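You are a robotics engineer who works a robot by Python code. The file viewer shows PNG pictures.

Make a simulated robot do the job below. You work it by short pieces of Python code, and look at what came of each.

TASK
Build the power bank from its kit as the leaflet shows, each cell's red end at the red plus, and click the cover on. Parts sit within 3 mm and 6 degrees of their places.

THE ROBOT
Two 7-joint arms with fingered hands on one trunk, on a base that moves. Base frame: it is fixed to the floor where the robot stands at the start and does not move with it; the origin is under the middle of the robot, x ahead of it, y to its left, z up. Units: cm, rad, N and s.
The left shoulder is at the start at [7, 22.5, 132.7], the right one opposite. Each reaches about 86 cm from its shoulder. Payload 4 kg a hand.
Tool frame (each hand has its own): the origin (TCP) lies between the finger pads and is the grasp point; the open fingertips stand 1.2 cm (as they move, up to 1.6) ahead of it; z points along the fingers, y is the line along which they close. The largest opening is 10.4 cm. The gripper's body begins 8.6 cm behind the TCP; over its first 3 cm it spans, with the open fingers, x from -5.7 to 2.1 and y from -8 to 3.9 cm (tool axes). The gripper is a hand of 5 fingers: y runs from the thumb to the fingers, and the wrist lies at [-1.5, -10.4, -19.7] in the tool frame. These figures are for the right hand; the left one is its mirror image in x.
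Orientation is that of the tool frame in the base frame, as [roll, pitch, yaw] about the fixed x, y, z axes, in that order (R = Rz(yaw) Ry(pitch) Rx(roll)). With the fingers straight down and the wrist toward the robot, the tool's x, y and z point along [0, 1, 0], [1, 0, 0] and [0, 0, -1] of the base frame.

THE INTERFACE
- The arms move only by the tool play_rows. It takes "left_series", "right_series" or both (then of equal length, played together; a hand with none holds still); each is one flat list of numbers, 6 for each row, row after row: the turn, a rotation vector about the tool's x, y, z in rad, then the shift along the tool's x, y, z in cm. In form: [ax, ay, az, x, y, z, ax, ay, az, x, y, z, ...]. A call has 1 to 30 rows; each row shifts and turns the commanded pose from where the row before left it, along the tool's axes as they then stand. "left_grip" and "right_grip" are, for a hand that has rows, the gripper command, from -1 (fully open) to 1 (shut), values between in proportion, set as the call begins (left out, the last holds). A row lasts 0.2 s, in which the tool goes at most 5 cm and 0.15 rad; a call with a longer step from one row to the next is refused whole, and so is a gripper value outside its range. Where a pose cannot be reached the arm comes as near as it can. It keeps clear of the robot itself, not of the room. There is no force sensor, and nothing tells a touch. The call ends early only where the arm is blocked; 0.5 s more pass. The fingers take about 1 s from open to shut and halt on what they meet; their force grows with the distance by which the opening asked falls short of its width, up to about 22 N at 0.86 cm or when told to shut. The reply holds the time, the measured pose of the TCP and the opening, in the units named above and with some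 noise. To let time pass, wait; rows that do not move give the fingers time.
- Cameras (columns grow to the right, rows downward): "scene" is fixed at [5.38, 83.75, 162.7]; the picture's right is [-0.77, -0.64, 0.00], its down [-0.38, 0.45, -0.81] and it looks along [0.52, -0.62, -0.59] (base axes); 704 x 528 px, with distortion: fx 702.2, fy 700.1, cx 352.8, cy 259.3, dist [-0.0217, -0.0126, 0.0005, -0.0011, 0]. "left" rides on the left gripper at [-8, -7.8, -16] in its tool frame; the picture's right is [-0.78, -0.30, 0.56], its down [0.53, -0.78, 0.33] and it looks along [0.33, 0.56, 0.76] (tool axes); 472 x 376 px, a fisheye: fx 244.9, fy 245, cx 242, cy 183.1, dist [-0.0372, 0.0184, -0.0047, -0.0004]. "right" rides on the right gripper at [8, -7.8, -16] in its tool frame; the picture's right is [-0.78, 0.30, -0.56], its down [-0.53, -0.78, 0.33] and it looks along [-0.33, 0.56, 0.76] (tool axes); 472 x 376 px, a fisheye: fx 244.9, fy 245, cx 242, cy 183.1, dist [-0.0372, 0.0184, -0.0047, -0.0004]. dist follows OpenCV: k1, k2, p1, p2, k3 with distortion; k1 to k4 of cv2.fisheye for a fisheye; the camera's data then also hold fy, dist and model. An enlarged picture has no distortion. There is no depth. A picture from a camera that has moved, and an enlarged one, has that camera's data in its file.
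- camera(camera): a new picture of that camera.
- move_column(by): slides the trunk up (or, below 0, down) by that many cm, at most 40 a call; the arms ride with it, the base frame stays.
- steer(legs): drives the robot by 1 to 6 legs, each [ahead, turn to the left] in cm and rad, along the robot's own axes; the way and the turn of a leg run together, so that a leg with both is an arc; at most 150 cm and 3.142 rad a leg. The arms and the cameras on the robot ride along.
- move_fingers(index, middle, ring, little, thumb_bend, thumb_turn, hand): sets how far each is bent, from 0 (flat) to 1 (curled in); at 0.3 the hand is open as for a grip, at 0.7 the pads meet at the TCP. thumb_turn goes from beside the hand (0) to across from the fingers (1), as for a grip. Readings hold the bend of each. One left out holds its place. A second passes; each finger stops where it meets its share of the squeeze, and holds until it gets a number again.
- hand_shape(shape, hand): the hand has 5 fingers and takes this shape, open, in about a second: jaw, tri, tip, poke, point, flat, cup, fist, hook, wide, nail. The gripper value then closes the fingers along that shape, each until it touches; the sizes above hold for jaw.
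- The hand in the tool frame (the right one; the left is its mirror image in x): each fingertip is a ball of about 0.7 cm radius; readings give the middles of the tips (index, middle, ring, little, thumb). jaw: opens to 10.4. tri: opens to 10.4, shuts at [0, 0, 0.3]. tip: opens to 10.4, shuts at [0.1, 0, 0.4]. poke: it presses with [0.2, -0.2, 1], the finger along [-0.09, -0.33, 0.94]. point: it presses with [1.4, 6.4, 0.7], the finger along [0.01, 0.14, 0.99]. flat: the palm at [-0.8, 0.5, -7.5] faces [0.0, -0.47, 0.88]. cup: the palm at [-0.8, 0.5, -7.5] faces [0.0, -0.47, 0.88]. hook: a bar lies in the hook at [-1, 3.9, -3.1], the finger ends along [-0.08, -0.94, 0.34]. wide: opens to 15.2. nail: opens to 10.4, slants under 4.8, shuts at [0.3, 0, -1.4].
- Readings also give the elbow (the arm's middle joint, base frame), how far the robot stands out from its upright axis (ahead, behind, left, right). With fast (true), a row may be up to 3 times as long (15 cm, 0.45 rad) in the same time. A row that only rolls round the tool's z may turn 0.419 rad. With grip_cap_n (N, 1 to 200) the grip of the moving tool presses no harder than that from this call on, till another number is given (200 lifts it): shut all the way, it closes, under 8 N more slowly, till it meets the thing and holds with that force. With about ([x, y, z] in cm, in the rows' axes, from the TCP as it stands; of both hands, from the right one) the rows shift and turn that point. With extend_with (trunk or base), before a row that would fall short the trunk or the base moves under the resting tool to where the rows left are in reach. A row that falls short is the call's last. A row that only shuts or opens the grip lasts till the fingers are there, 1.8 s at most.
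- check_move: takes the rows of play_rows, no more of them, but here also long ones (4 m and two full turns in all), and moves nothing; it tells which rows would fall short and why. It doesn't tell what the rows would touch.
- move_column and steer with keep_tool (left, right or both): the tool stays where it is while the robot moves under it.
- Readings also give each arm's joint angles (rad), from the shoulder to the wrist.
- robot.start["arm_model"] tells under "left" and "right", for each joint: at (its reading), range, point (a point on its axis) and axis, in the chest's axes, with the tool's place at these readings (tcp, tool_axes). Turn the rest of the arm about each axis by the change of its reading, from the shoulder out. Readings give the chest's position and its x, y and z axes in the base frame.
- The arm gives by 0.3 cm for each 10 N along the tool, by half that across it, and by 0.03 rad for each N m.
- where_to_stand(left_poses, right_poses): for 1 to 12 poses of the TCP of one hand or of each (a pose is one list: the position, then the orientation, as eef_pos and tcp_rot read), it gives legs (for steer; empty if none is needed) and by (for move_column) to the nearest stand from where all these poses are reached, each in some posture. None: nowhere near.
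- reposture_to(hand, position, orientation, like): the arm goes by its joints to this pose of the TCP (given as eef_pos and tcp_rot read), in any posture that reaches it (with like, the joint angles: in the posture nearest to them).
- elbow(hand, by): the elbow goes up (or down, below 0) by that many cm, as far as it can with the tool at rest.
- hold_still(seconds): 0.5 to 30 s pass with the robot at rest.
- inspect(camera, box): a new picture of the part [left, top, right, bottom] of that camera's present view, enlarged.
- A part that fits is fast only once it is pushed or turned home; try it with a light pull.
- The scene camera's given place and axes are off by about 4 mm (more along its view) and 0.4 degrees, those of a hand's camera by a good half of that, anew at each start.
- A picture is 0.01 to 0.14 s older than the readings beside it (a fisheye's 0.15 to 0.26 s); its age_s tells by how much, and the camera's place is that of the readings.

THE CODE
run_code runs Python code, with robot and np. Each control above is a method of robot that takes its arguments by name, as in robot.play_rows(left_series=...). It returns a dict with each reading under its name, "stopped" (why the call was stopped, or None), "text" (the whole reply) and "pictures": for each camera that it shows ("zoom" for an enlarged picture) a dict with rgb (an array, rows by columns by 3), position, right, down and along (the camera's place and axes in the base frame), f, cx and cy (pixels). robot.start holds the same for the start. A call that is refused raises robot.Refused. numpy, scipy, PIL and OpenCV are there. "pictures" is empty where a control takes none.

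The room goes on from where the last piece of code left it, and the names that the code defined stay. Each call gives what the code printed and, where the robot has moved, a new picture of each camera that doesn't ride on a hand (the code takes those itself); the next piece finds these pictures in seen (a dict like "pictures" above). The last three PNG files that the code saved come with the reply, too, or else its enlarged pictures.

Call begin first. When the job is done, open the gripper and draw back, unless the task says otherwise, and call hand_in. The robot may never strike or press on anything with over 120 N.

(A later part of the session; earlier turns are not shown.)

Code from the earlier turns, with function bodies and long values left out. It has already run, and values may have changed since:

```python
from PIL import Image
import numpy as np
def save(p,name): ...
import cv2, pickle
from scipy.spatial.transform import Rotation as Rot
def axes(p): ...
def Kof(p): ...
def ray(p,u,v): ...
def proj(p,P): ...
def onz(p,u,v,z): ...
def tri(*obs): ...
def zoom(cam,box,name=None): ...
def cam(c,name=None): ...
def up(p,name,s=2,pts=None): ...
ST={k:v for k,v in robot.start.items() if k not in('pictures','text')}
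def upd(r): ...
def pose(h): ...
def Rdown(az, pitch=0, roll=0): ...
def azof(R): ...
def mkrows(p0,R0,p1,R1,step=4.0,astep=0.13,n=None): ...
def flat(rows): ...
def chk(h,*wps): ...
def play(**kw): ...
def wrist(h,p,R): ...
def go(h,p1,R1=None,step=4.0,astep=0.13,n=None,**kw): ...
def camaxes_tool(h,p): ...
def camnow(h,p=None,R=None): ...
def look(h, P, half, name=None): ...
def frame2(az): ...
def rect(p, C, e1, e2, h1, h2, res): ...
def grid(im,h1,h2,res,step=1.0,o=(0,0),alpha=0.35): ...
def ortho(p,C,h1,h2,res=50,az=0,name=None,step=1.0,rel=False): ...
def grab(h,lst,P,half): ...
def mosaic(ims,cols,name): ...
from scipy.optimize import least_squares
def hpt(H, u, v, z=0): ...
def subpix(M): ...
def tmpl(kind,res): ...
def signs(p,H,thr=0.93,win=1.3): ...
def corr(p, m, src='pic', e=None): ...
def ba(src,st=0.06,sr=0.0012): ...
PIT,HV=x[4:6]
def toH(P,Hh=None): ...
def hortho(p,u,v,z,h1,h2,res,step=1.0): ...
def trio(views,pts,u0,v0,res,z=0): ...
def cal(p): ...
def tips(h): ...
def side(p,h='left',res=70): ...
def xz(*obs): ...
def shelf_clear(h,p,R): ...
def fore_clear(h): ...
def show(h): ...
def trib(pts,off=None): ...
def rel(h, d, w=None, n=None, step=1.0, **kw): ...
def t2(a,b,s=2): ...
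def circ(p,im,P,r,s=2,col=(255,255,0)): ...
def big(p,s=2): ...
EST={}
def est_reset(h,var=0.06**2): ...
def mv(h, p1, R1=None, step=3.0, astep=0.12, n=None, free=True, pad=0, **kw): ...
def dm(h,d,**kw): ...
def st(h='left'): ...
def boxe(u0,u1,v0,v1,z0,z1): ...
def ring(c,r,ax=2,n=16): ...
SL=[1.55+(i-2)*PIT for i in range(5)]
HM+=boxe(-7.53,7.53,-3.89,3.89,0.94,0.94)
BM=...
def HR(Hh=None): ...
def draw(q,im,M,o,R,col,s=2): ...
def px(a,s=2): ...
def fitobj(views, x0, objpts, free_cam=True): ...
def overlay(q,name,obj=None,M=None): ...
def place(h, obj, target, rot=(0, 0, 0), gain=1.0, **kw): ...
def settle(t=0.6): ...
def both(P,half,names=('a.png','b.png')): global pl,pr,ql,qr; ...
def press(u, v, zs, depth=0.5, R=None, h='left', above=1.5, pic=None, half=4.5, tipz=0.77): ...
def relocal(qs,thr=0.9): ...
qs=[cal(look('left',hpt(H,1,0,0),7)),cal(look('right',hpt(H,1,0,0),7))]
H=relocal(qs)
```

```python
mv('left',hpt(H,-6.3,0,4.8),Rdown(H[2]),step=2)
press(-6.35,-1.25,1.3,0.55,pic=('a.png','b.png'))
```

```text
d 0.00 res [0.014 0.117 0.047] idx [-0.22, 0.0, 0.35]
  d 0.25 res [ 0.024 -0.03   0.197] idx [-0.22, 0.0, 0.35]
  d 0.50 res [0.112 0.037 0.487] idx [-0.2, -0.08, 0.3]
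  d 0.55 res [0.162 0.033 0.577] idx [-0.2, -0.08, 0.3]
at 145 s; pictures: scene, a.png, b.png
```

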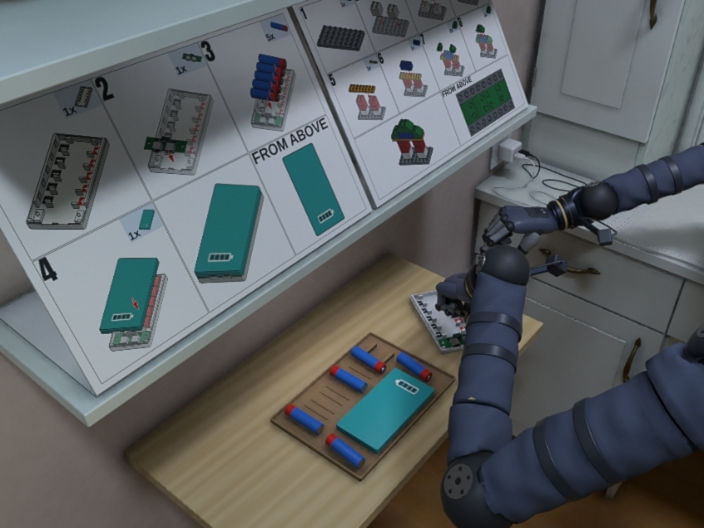

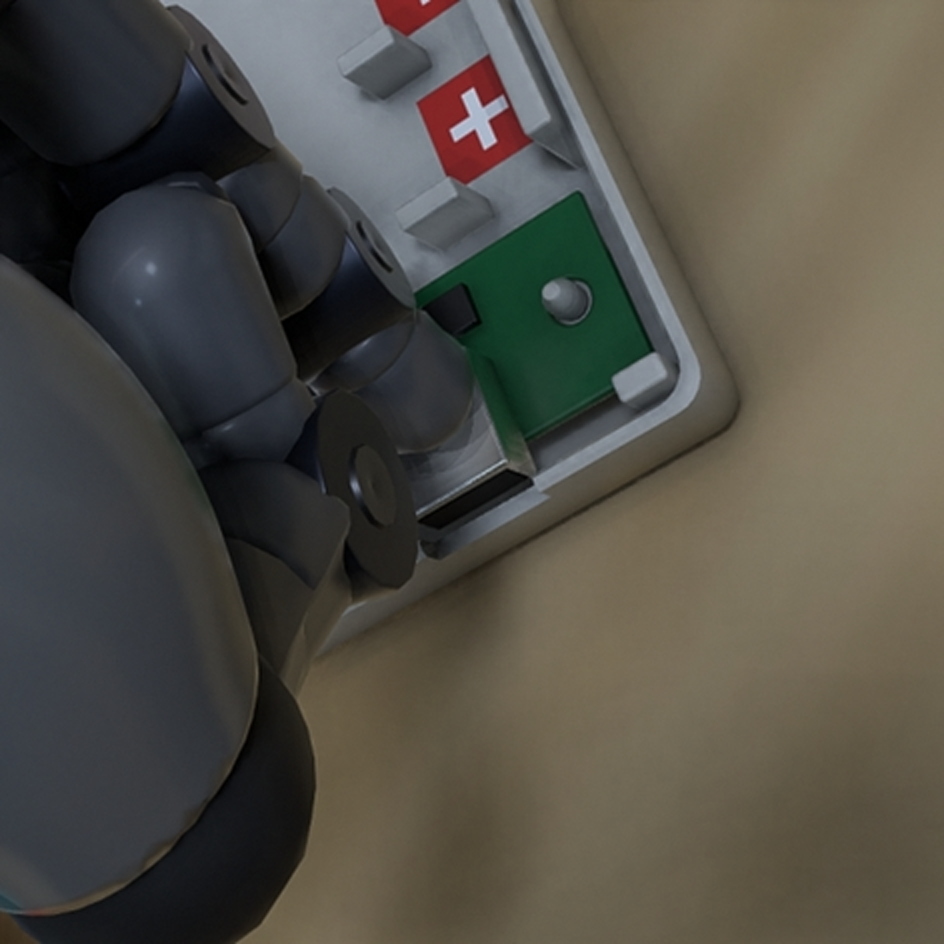

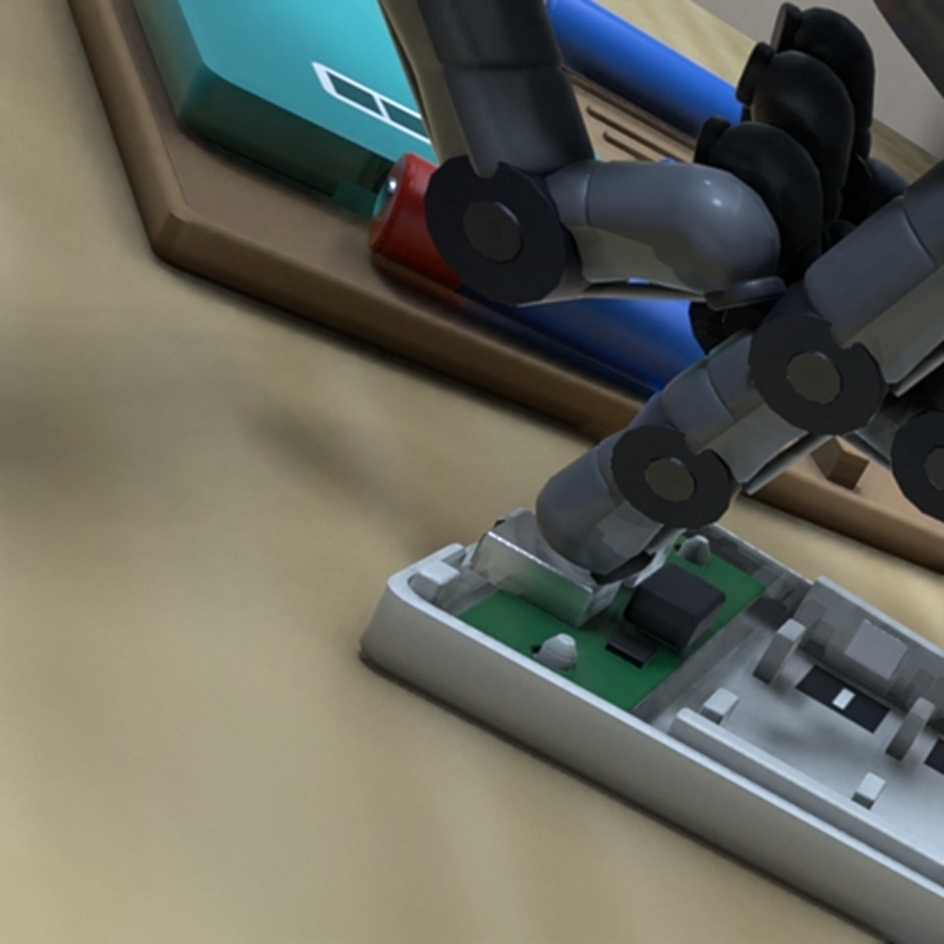

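```python
press(-6.35,1.25,1.3,0.55,pic=('a.png','b.png'))
mv('left',hpt(H,-1,6.0,4.8),step=2); settle(); qs=[cal(look('left',hpt(H,0,0,0),8)),cal(look('right',hpt(H,0,0,0),8))]
Hn=relocal(qs)
overlay(qs[0],'c.png',np.array([-5.79,0,.63,0,0,0]),BM)
```

```text
d 0.00 res [0.127 0.098 0.007] idx [-0.24, 0.04, 0.31]
  d 0.25 res [0.078 0.007 0.357] idx [-0.27, -0.11, 0.17]
  d 0.50 res [0.128 0.003 0.657] idx [-0.25, -0.05, 0.29]
  d 0.55 res [0.026 0.033 0.517] idx [-0.22, -0.09, 0.26]
[10, 5]
H new [ 54.176   1.72  -32.446] old [ 54.098   1.732 -32.434] cost 1.252331606130071
at 154 s; pictures: scene, a.png, b.png, c.png
```

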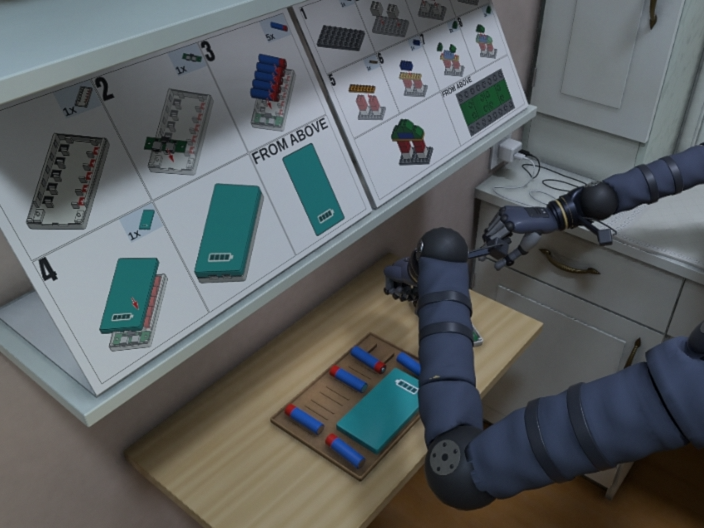

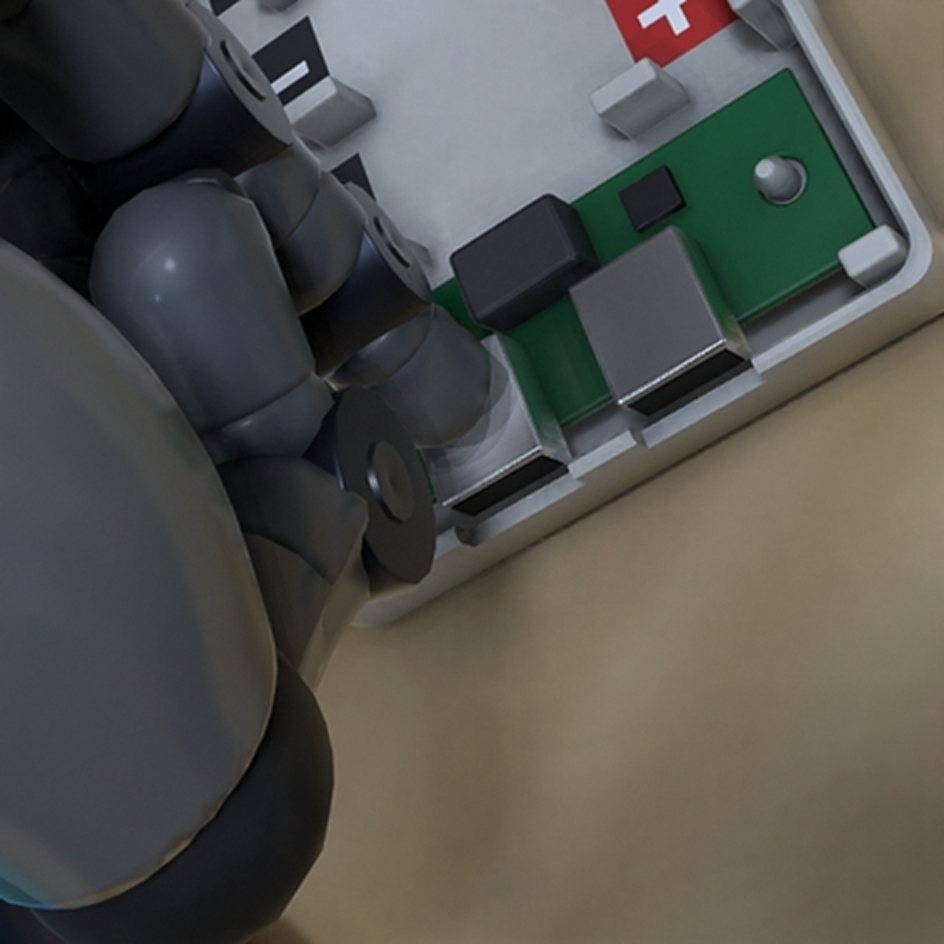

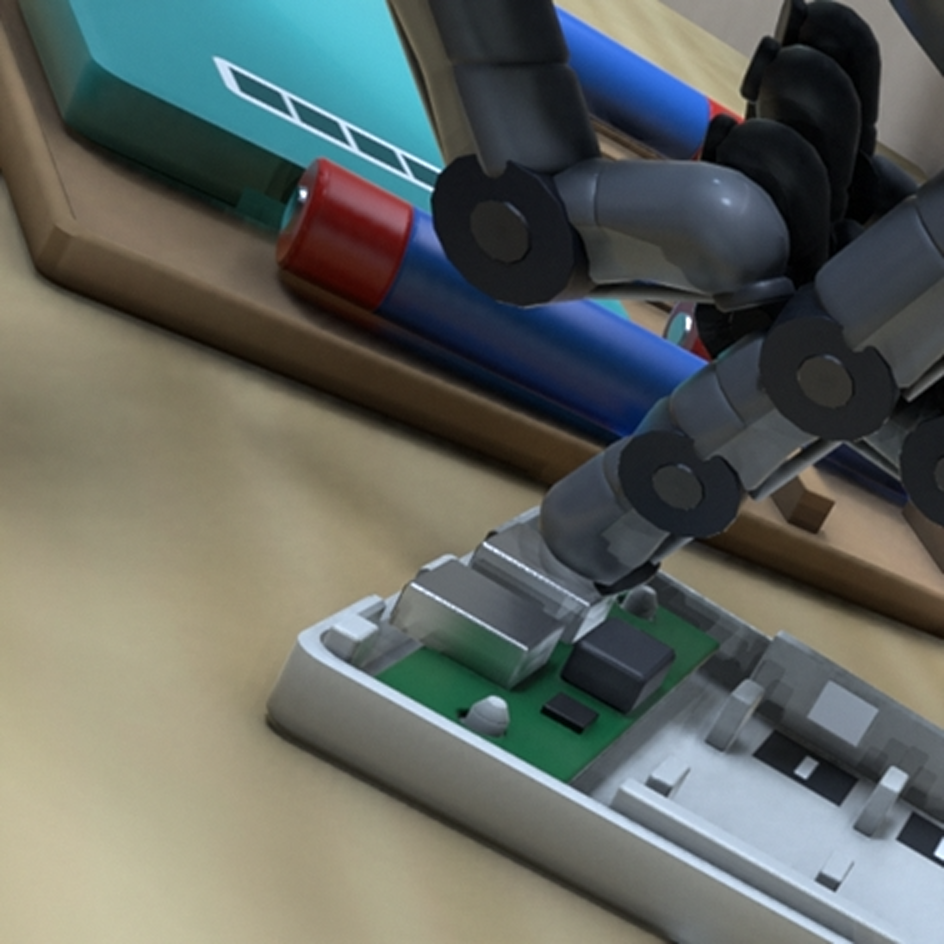

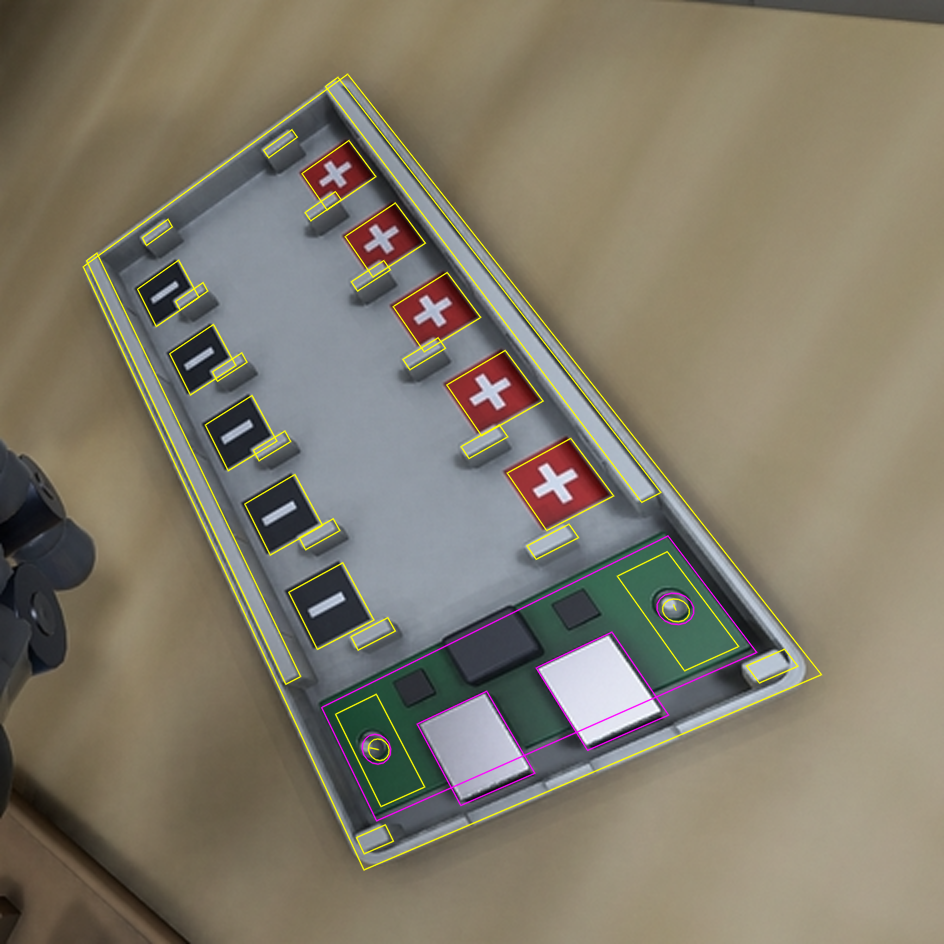

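```python
H=np.array([54.13,1.727,-32.44,H[3]])
upd(robot.hand_shape(shape='tip',hand='left'))
r=play(left_series=[0]*6,left_grip=0.45); st()
VC=[]
mv('left',[54,22,85.3],Rdown(-20),step=3); settle(); show('left')
VC.append(cal(look('left',[54,16.5,81],7.5)))
mv('left',[55,33,85.3],Rdown(0),step=3); settle(); show('left')
VC.append(cal(look('left',[55,22,81],8)))
mv('left',[53,42,85.3],Rdown(0),step=3); settle(); show('left')
VC.append(cal(look('left',[53,33,81],9)))
ortho(VC[0],[54,17,81.3],9,6,60,name='a.png');ortho(VC[1],[55,22,81.3],8,6,60,name='b.png');ortho(VC[2],[53,33,81.3],9,5,60,name='c.png')
for P in ([57.5,35,82],[48.5,35,82],[57.5,24,82]):
    print(chk('left',([52,35,85],Rdown(30)),(np.array(P)+[0,0,3],Rdown(92)),(P,Rdown(92))))
```

```text
est [56.514  7.309 85.031] az -32.52 res [ 0.078 -0.043 -0.023] rot [3.141, -0.003, 1.003] w 2.64 idx [0.15 1.88 0.44] th [-0.06 -2.    0.37]
left [53.78 22.14 85.24] az -19.93 z [-0.003 -0.    -1.   ] w 2.86 elbow [21.32, 46.61, 97.44] q [0.604, 0.845, -0.663, 1.95, 0.798, -1.243, 0.407] clr 5.0 7.2 t 159.0
left [55.22 32.93 85.26] az 0.07 z [ 0.008  0.001 -1.   ] w 2.86 elbow [18.16, 49.29, 99.91] q [0.51, 0.983, -0.536, 1.885, 0.745, -1.22, 0.595] clr 5.0 7.3 t 160.9
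left [52.99 41.97 85.36] az 0.01 z [-0.003 -0.004 -1.   ] w 2.86 elbow [13.06, 52.97, 104.54] q [0.353, 1.208, -0.419, 1.812, 0.974, -1.014, 0.443] clr 6.6 9.1 t 162.6
every row is in reach
left fingertips at the last pose, as now bent (base frame): [[57.3, 37.1, 81.5], [56.5, 34.5, 86.6], [54.9, 34.2, 87.5], [53.8, 34.1, 88.1], [57.3, 32.7, 81.6]]
every row is in reach
left fingertips at the last pose, as now bent (base frame): [[48.3, 37.1, 81.6], [47.5, 34.6, 86.7], [45.9, 34.2, 87.6], [44.8, 34.1, 88.2], [48.3, 32.7, 81.7]]
every row is in reach
left fingertips at the last pose, as now bent (base frame): [[57.2, 26.1, 81.5], [56.4, 23.5, 86.6], [54.9, 23.2, 87.5], [53.8, 23.1, 88.1], [57.3, 21.7, 81.6]]
at 163 s; pictures: scene, a.png, b.png, c.png
```

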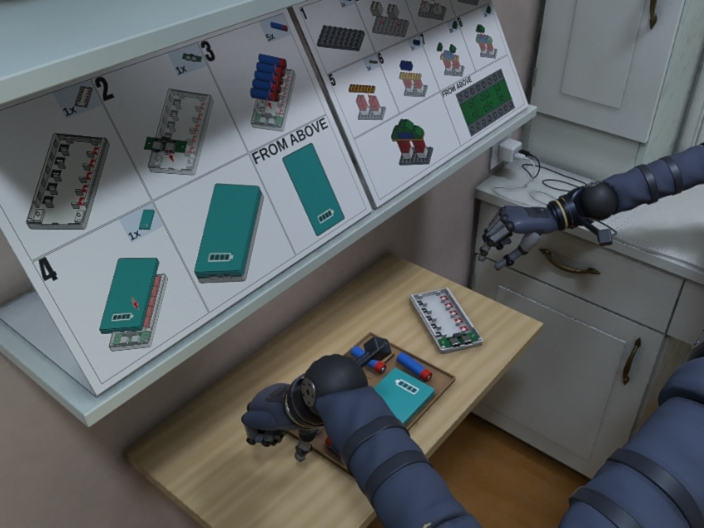

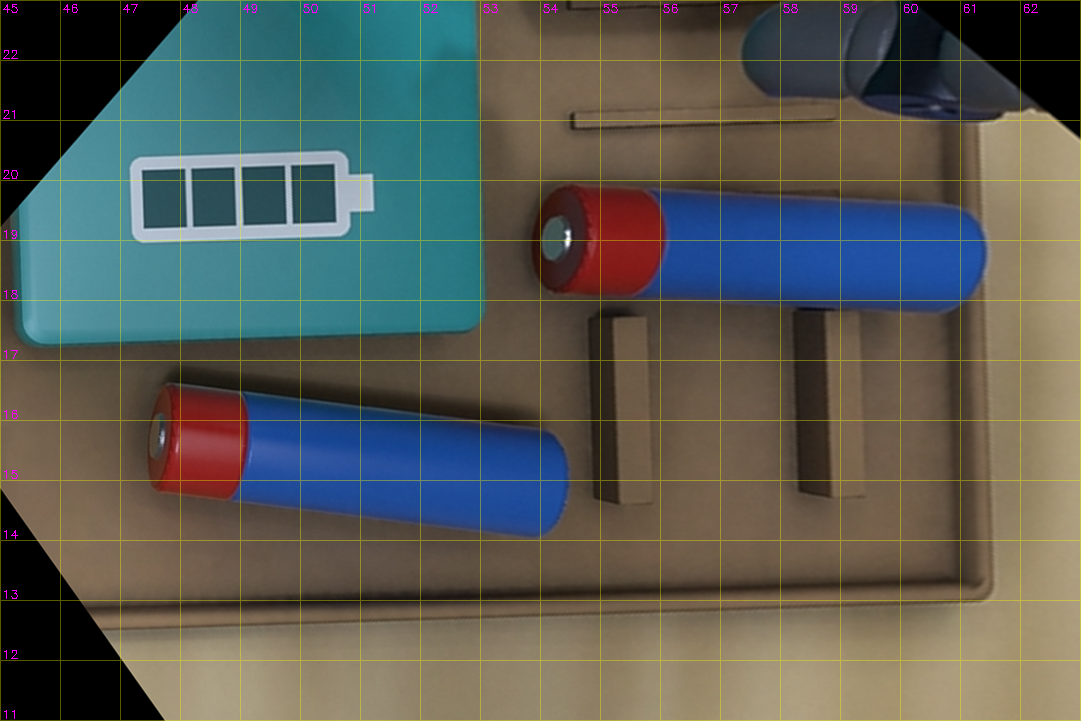

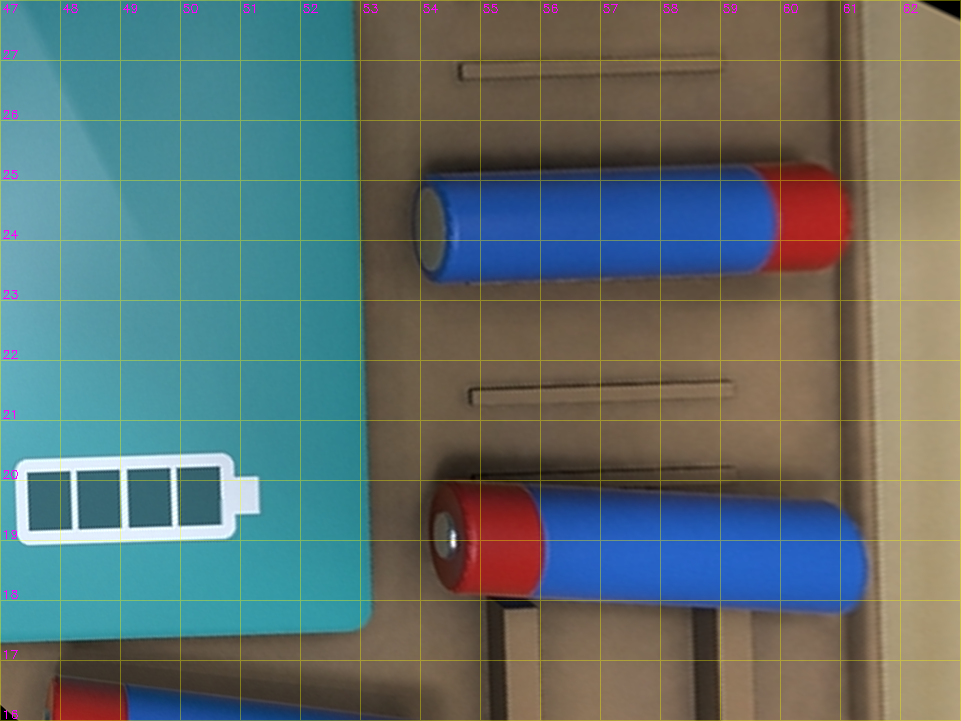

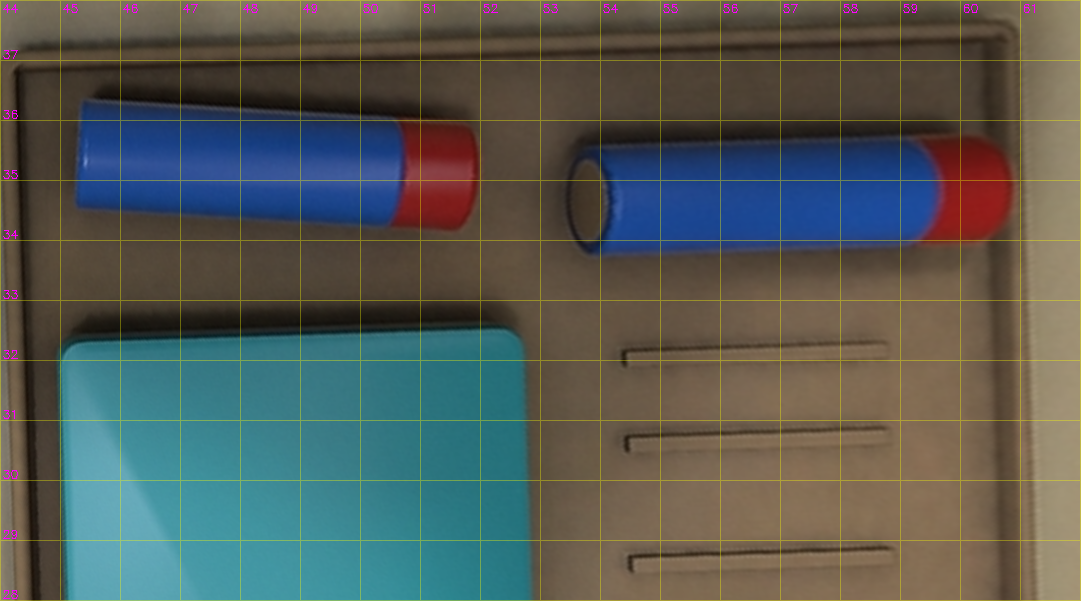

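```python
CD=dict(r=0.9,L=6.5,red=1.25)   # body length, red band length
def cdir(yaw,tilt): return np.array([np.cos(yaw)*np.cos(tilt),np.sin(yaw)*np.cos(tilt),np.sin(tilt)])
def cellpts(q,c,a,D=None,n=14):
    # returns list of (point3d, tangent3d, outward3d, kind); a points to the red end
    D=D or CD; r,L,red=D['r'],D['L'],D['red']; o=q['position']; w=o-c; wp=w-a*(w@a); d=np.linalg.norm(wp); e=wp/d; f=np.cross(a,e)
    ca=r/d; sa=np.sqrt(1-ca*ca); P=[]
    for s in(-1,1):
        nrm=ca*e+s*sa*f
        for t in np.linspace(-L/2+0.3,L/2-0.3,n): P.append((c+a*t+r*nrm,a,nrm,'sil_r' if t>L/2-red else 'sil_b'))
    for th in np.radians(np.linspace(-65,65,11)):
        nrm=np.cos(th)*e+np.sin(th)*f; tg=np.cross(a,nrm)
        P.append((c+a*(L/2-red)+r*nrm,tg,a,'band'))
        for s in(-1,1):
            kind='end_r' if s>0 else 'end_b'
            if (w@a)*s<L/2: P.append((c+s*a*(L/2-0.02)+(r-0.03)*nrm,tg,s*a,kind))
            else: P.append((c+s*a*(L/2-0.02)-(r-0.03)*nrm,tg,s*a,kind))
    return P
def chan(q):
    if 'ch' not in q:
        im=cv2.GaussianBlur(np.asarray(q['rgb']).astype(np.float32),(0,0),0.6); s=im.sum(2)+20
        q['ch']=dict(b=(im[...,2]-np.maximum(im[...,0],im[...,1]))/s,r=(im[...,0]-np.maximum(im[...,2],im[...,1]))/s,rgb=im)
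    return q['ch']
def samp(im,uv): 
    return cv2.remap(im,uv[:,0].astype(np.float32)[None],uv[:,1].astype(np.float32)[None],cv2.INTER_LINEAR,borderMode=cv2.BORDER_REPLICATE)[0]
def findedge(q,P,tg,out,kind,rng):
    u=proj(q,np.array([P,P+0.05*tg,P+0.05*out])); Hh,W=q['rgb'].shape[:2]
    if not(3<u[0,0]<W-4 and 3<u[0,1]<Hh-4): return None
    t=u[1]-u[0];t/=np.linalg.norm(t)+1e-9;nn=np.array([-t[1],t[0]])
    if nn@(u[2]-u[0])<0: nn=-nn
    s=np.arange(-rng-4,rng+4.01,0.5); L=u[0]+s[:,None]*nn; ch=chan(q)
    b=samp(ch['b'],L); r=samp(ch['r'],L); rgb=samp(ch['rgb'],L)
    k=5
    ins=(b if kind in('sil_b','end_b','band') else r)
    thr=0.12 if kind in('sil_b','end_b','band') else 0.2
    g=np.linalg.norm(rgb[2:]-rgb[:-2],axis=1); g=np.concatenate([[0],g,[0]])
    best=None
    for i in range(8,len(s)-8):
        if g[i]>=g[i-1] and g[i]>g[i+1] and g[i]>6:
            if ins[i-7]>thr and ins[i+k]<thr*0.75 and (kind!='band' or r[i+k]>0.15):
                sc=g[i]*np.exp(-0.5*(s[i]/rng)**2)
                if best is None or sc>best[0]: best=(sc,i)
    if best is None: return None
    i=best[1]; dd=0.5*(g[i-1]-g[i+1])/(g[i-1]-2*g[i]+g[i+1]); return u[0]+(s[i]+0.5*dd)*nn,nn
def fitcell(qs,c,yaw,tilt=0.0,zprior=None,tprior=None,dims=False,rngs=(14,8,4,3),verbose=True):
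    x=np.array([*c,np.radians(yaw),np.radians(tilt)]+([CD['r'],CD['L'],CD['red']] if dims else []))
    def DD(x): return dict(r=x[5],L=x[6],red=x[7]) if dims else CD
    for rng in rngs:
        M=[]
        for q in qs:
            pts=cellpts(q,x[:3],cdir(x[3],x[4]),DD(x)); M.append([(j,)+m for j,m in((j,findedge(q,*p,rng)) for j,p in enumerate(pts)) if m is not None])
        def f(x):
            r=[]
            for q,m in zip(qs,M):
                if not m: continue
                pts=cellpts(q,x[:3],cdir(x[3],x[4]),DD(x)); uv=proj(q,np.array([pts[j][0] for j,_,_ in m]))
                r+=[(uv[k]-m[k][1])@m[k][2]/0.5 for k in range(len(m))]
            if zprior is not None: r+=[(x[2]-zprior[0])/zprior[1]/3]*9
            if tprior is not None: r+=[(x[4]-np.radians(tprior[0]))/np.radians(tprior[1])/3]*9
            return np.array(r)
        s=least_squares(f,x,loss='cauchy',f_scale=1.5,x_scale='jac'); x=s.x
    if verbose: print('cell',x[:3],'yaw %.2f tilt %.2f'%tuple(np.degrees(x[3:5])),x[5:],'n',[len(m) for m in M],'med px %.2f'%(np.median(abs(s.fun))*0.5))
    return x[:3],cdir(x[3],x[4]),M
def drawcell(q,im,c,a,m=None,s=2):
    pts=cellpts(q,c,a); uv=proj(q,np.array([p[0] for p in pts]))
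    for u in uv: cv2.circle(im,tuple(int(t) for t in((u+.5)*s-.5)*16),32,(255,0,255),-1,cv2.LINE_AA,4)
    if m:
        for j,u,_ in m: cv2.circle(im,tuple(int(t) for t in((u+.5)*s-.5)*16),48,(0,255,0),1,cv2.LINE_AA,4)
CE={}
for nm,k,c,yaw in(('C4',0,[57.55,18.87,81.3],177.3),('C4',1,[57.65,18.87,81.3],177.3),('C5',0,[50.9,15.33,81.3],173.2),('C3',1,[57.45,24.3,81.3],2),('C1',2,[57.1,34.76,81.3],2),('C2',2,[48.55,35.25,81.3],-3.5)):
    print(nm,end=' '); c,a,M=fitcell([VC[k]],c,yaw,zprior=(81.3,0.005),tprior=(0,0.1),dims=True); CE[nm]=(c,a)
im=big(VC[0]); c,a,M=fitcell([VC[0]],CE['C5'][0],173.2,zprior=(81.3,0.005),tprior=(0,0.1)); drawcell(VC[0],im,c,a,M[0]); Image.fromarray(im).save('a.png')
```

```text
C4 cell [57.488 18.864 81.3  ] yaw 177.05 tilt -0.01 [0.895 6.4   1.212] n [56] med px 0.16
C4 cell [57.63 18.91 81.3 ] yaw 176.79 tilt 0.01 [0.911 6.396 1.201] n [53] med px 0.09
C5 cell [50.817 15.35  81.3  ] yaw 172.89 tilt 0.00 [0.91  6.377 1.202] n [55] med px 0.08
C3 cell [57.429 24.308 81.3  ] yaw 1.76 tilt -0.00 [0.903 6.253 1.216] n [48] med px 0.03
C1 cell [54.945 34.637 81.3  ] yaw 2.83 tilt -0.00 [ 0.904 10.941  1.432] n [26] med px 0.04
C2 cell [48.477 35.266 81.3  ] yaw -3.46 tilt -0.00 [0.91  6.399 1.22 ] n [59] med px 0.07
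cell [50.833 15.348 81.298] yaw 173.01 tilt 0.07 [] n [55] med px 0.25
at 163 s; pictures: a.png
```

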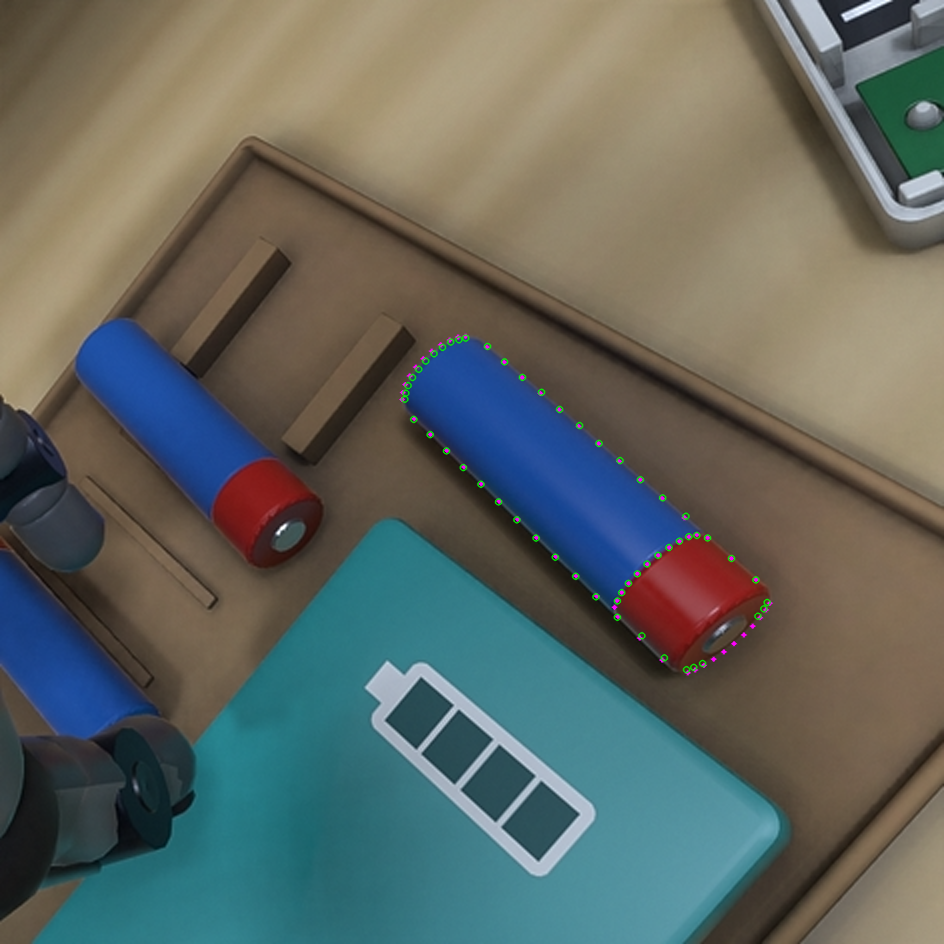

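```python
CD.update(r=0.905,L=6.4,red=1.205)
def yawof(a): return np.degrees(np.arctan2(a[1],a[0]))
def wrap(a): return (a+180)%360-180
def hover(nm,z=83.9,dy=0.0):
    c,a=CE[nm]; az=wrap(yawof(a)+90); R=Rdown(az); P=c+0.03*a+dy*R[:,1]
    mv('left',[P[0],P[1],z],R,step=2.5,astep=0.12); settle(); show('left')
    q=cal(look('left',c,5.0)); c,a,M=fitcell([q],c,yawof(a),zprior=(81.3,0.005),tprior=(0,0.1),rngs=(25,14,8,4,3))
    im=big(q); drawcell(q,im,c,a,M[0]); Image.fromarray(im).save('a.png'); CE[nm]=(c,a); return q
CE['C4']=(np.array([57.56,18.89,81.3]),cdir(np.radians(176.9),0)); CE['C1']=(np.array([57.1,34.76,81.3]),cdir(np.radians(2),0))
mv('left',[55,28,85.0],Rdown(-40),step=3)
q=hover('C4')
```

```text
left [57.61 18.79 84.1 ] az -93.04 z [-0.002  0.001 -1.   ] w 2.86 elbow [30.59, 39.38, 99.83] q [0.925, 0.576, -0.759, 1.243, 1.531, -1.515, -1.201] clr 2.1 2.6 t 166.8
cell [57.652 18.794 81.3  ] yaw 176.71 tilt 0.06 [] n [33] med px 0.11
at 167 s; pictures: scene, a.png
```

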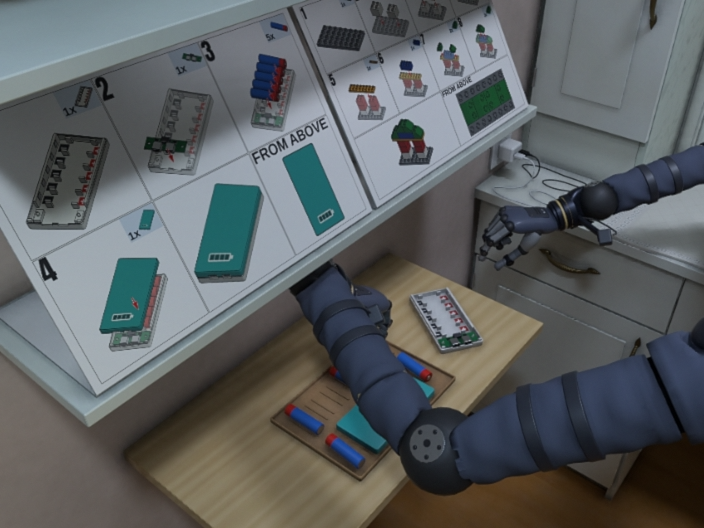

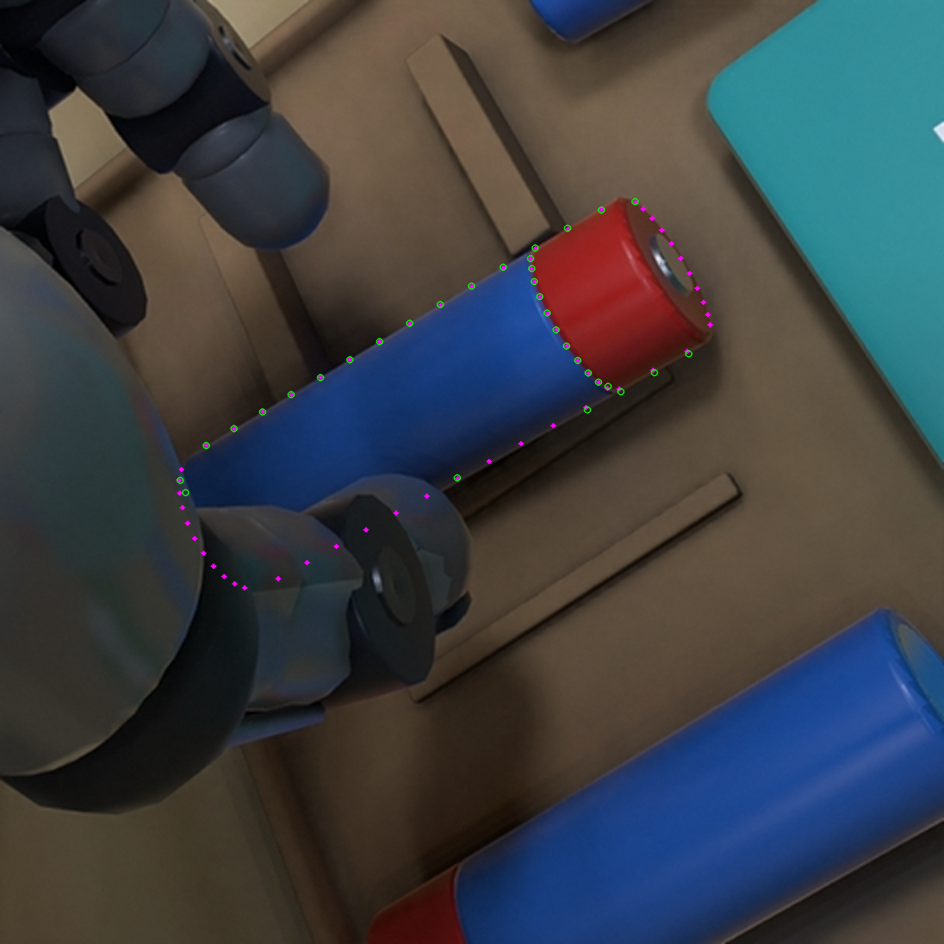

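```python
def pick(nm,zg=82.08,cap=8,dy=0.0,lift=84.6):
    c,a=CE[nm]; az=wrap(yawof(a)+90); R=Rdown(az); P=c+0.03*a+dy*R[:,1]
    mv('left',[P[0],P[1],83.3],R,step=0.8,pad=1)
    mv('left',[P[0],P[1],zg],R,step=0.4,pad=2); st()
    r=play(left_series=[0]*6,left_grip=1.0,grip_cap_n=cap); settle(0.6); st()
    mv('left',[P[0],P[1],zg+0.6],R,step=0.3)
    mv('left',[P[0],P[1],lift],R,step=0.7); settle(); st()
    Pn=pose('left')[0]
    q=cal(look('left',Pn+[0,0,-0.7],5.0)); q2=cal(look('right',Pn+[0,0,-0.7],5.5))
    c2,a2,M=fitcell([q,q2],c+[0,0,lift-zg],yawof(a),rngs=(25,14,8,4,3))
    for k,(qq,n) in enumerate(((q,'a.png'),(q2,'b.png'))):
        im=big(qq); drawcell(qq,im,c2,a2,M[k]); Image.fromarray(im).save(n)
    E=EST['left']; global INH; INH=(E['R'].T@(c2-E['p']),E['R'].T@a2); print('in hand',INH)
CE['C4']=(np.array([57.61,18.83,81.3]),cdir(np.radians(176.8),0))
pick('C4')
```

```text
est [57.532 18.838 82.018] az -93.13 res [-0.14   0.018 -0.18 ] rot [-3.139, 0.002, -0.053] w 2.86 idx [0.   2.07 0.36] th [ 0.12 -2.27  0.3 ]
est [57.532 18.838 82.018] az -93.13 res [-0.14   0.018 -0.18 ] rot [-3.141, 0.002, -0.053] w 1.21 idx [-0.03  1.32  0.42] th [-0.02 -1.35  0.27]
est [57.603 18.865 84.613] az -93.14 res [0.09  0.128 0.05 ] rot [-3.141, 0.002, -0.053] w 1.18 idx [-0.03  1.32  0.42] th [-0.02 -1.35  0.27]
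cell [57.776 18.96  83.896] yaw 176.10 tilt 0.47 [] n [29, 38] med px 0.21
in hand (array([ 0.167, -0.104,  0.717]), array([-1.   , -0.013, -0.008]))
at 173 s; pictures: scene, a.png, b.png
```

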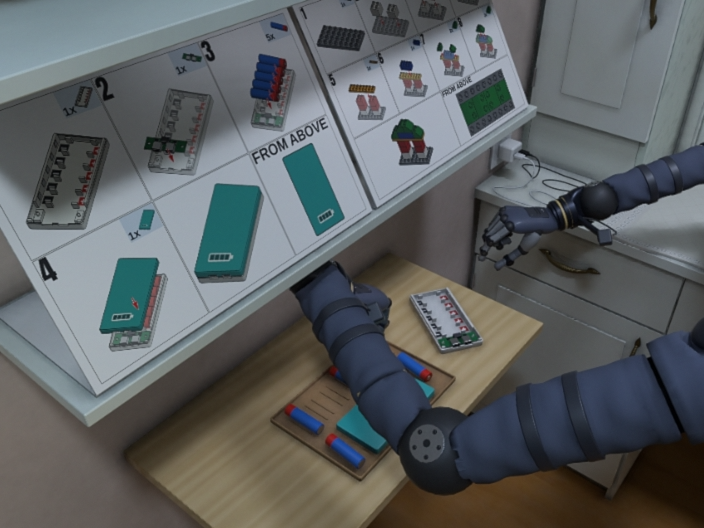

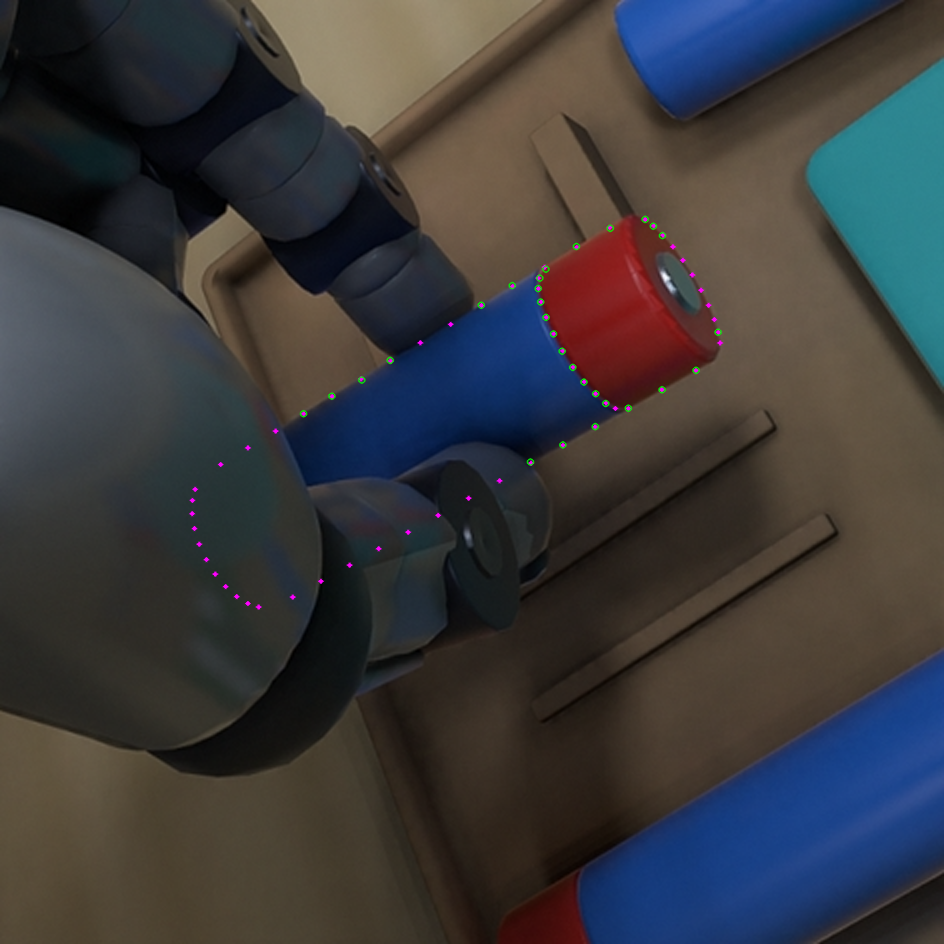

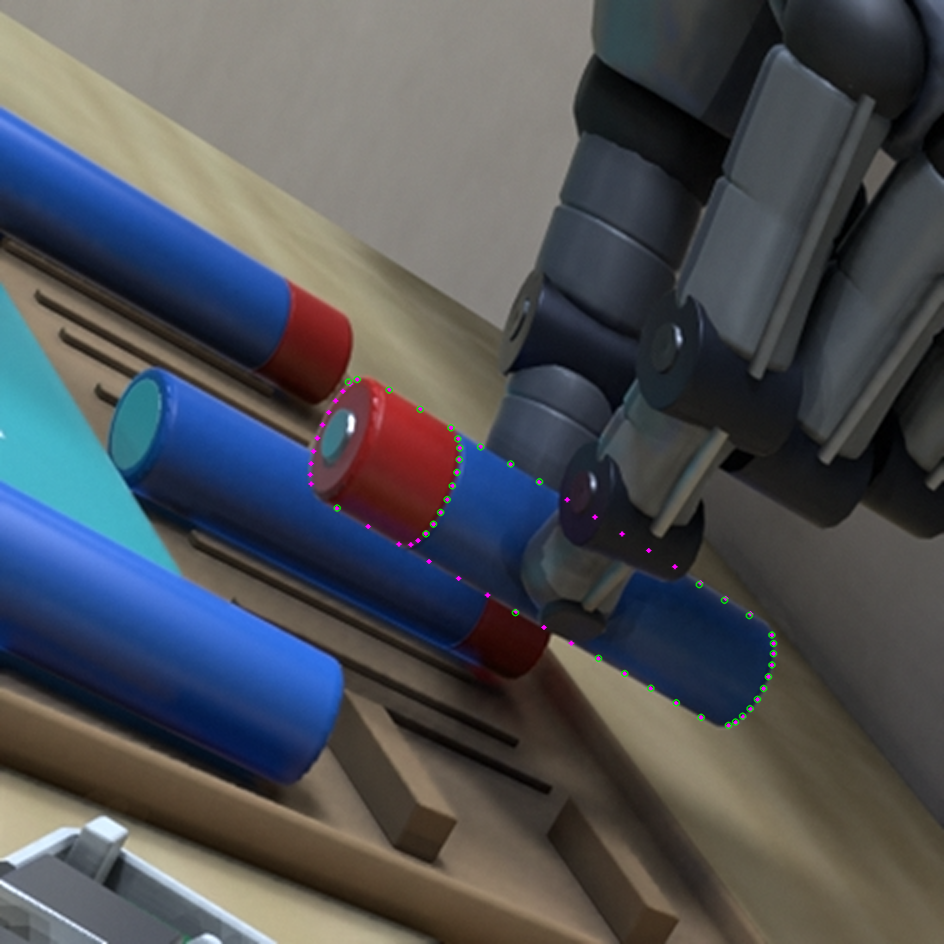

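```python
def cellpose_to(u,v,z,pitch):
    # tool pose that puts the held cell's body centre at (u,v,z), its red end toward -v
    c,a=INH; o,R=HR(); Rt=Rdown(H[2],pitch); want=-R[:,1]; have=Rt@a
    ax=np.cross(have,want); Rt=Rot.from_rotvec(ax).as_matrix()@Rt
    return hpt(H,u,v,z)-Rt@c,Rt
def reg(qs,thr=0.88,hs=(0.1,0.1,0.3),extra=None):
    global H
    obs=[(q,signs(q,H,thr,win=1.0)) for q in qs]
    def f(x):
        Hh=np.array([x[0],x[1],x[2],H[3]]);r=list((x[:3]-H[:3])/np.array(hs))
        for k,(q,sg) in enumerate(obs):
            e=x[3+6*k:9+6*k]; qq=corr(q,np.zeros(6),'pic',e)
            pts=[((SL[i],-kind*HV,0),uv) for i,kind,uv,s in sg]+([(X,px(uv)) for X,uv in extra[k]] if extra else [])
            for X,uv in pts:
                X=hpt(Hh,*X); o,d=ray(qq,*uv); w=X-o; w=w-d*(w@d); r+=list(w/0.012)
            r+=list(e[:3]/0.06)+list(e[3:]/0.0012)
        return np.array(r)
    s=least_squares(f,np.concatenate([H[:3],np.zeros(6*len(obs))]),loss='soft_l1',x_scale='jac')
    print('signs',[[(i,k) for i,k,_,_ in sg] for q,sg in obs],'dH',s.x[:3]-H[:3],'cost %.1f'%s.cost)
    H=np.array([*s.x[:3],H[3]])
    return [s.x[3+6*k:9+6*k] for k in range(len(obs))]
def applye(q,e):
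    q2=corr(q,np.zeros(6),'pic',e); return q2
def measure(u,half=4.2,held=True,c0=None,rngs=(18,10,5,3),names=('a.png','b.png')):
    global LAST
    settle(0.7)
    E=EST['left']
    if c0 is None: c0=E['p']+E['R']@INH[0]
    wide=[cal(look(h,hpt(H,min(u-1.0,2.5),0,0),6.5)) for h in('left','right')]
    es=reg(wide)
    qs=[applye(cal(look(h,c0+[0,0,-0.4],half)),e) for h,e in zip(('left','right'),es)]
    c,a,M=fitcell(qs,c0,H[2]-90,rngs=rngs,verbose=False)
    o,R=HR(); ch=toH(c); ah=R.T@a
    print('cell in H',ch,'yaw %.2f'%np.degrees(np.arctan2(ah[0],-ah[1])),'red end up %.2f'%np.degrees(np.arcsin(ah[2])),'n',[len(m) for m in M])
    for k,(qq,n) in enumerate(zip(qs,names)):
        im=big(qq); im2=im.copy(); draw(qq,im2,HM,o,R,(255,255,0)); im=cv2.addWeighted(im,0.55,im2,0.45,0); drawcell(qq,im,c,a,M[k]); Image.fromarray(im).save(n)
    LAST=dict(c=c,a=a,qs=qs,wide=wide,es=es)
    return c,a
def seth(c,a):
    global INH
    E=EST['left']; INH=(E['R'].T@(c-E['p']),E['R'].T@a); print('in hand',INH)
P,R=cellpose_to(SL[4],0.05,3.6,-10)
mv('left',P+[0,0,0.3],R,step=2,astep=0.08); show('left')
P,R=cellpose_to(SL[4],0.05,2.6,-10); mv('left',P,R,step=0.5); st()
c,a=measure(SL[4]); seth(c,a)
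```

```text
left [59.15 -1.39 84.9 ] az -31.51 z [ 0.155 -0.088 -0.984] w 0.92 elbow [29.25, 29.66, 92.32] q [0.717, 0.26, -0.838, 1.676, 0.428, -1.178, 0.374] clr 4.4 6.3 t 176.5
est [59.072 -1.591 83.583] az -31.81 res [-0.043 -0.038  0.033] rot [2.969, -0.003, 1.014] w 0.92 idx [-0.03  1.32  0.42] th [-0.02 -1.35  0.27]
signs [[(0, 1), (0, -1), (1, 1), (1, -1), (2, 1), (2, -1), (3, 1), (3, -1)], [(0, -1), (1, -1), (2, -1), (3, -1), (4, -1)]] dH [ 0.05   0.016 -0.047] cost 2.9
cell in H [ 5.938 -0.089  2.566] yaw -0.21 red end up -0.38 n [25, 39]
in hand (array([ 0.092, -0.111,  0.767]), array([-1.   , -0.016, -0.001]))
at 178 s; pictures: scene, a.png, b.png
```

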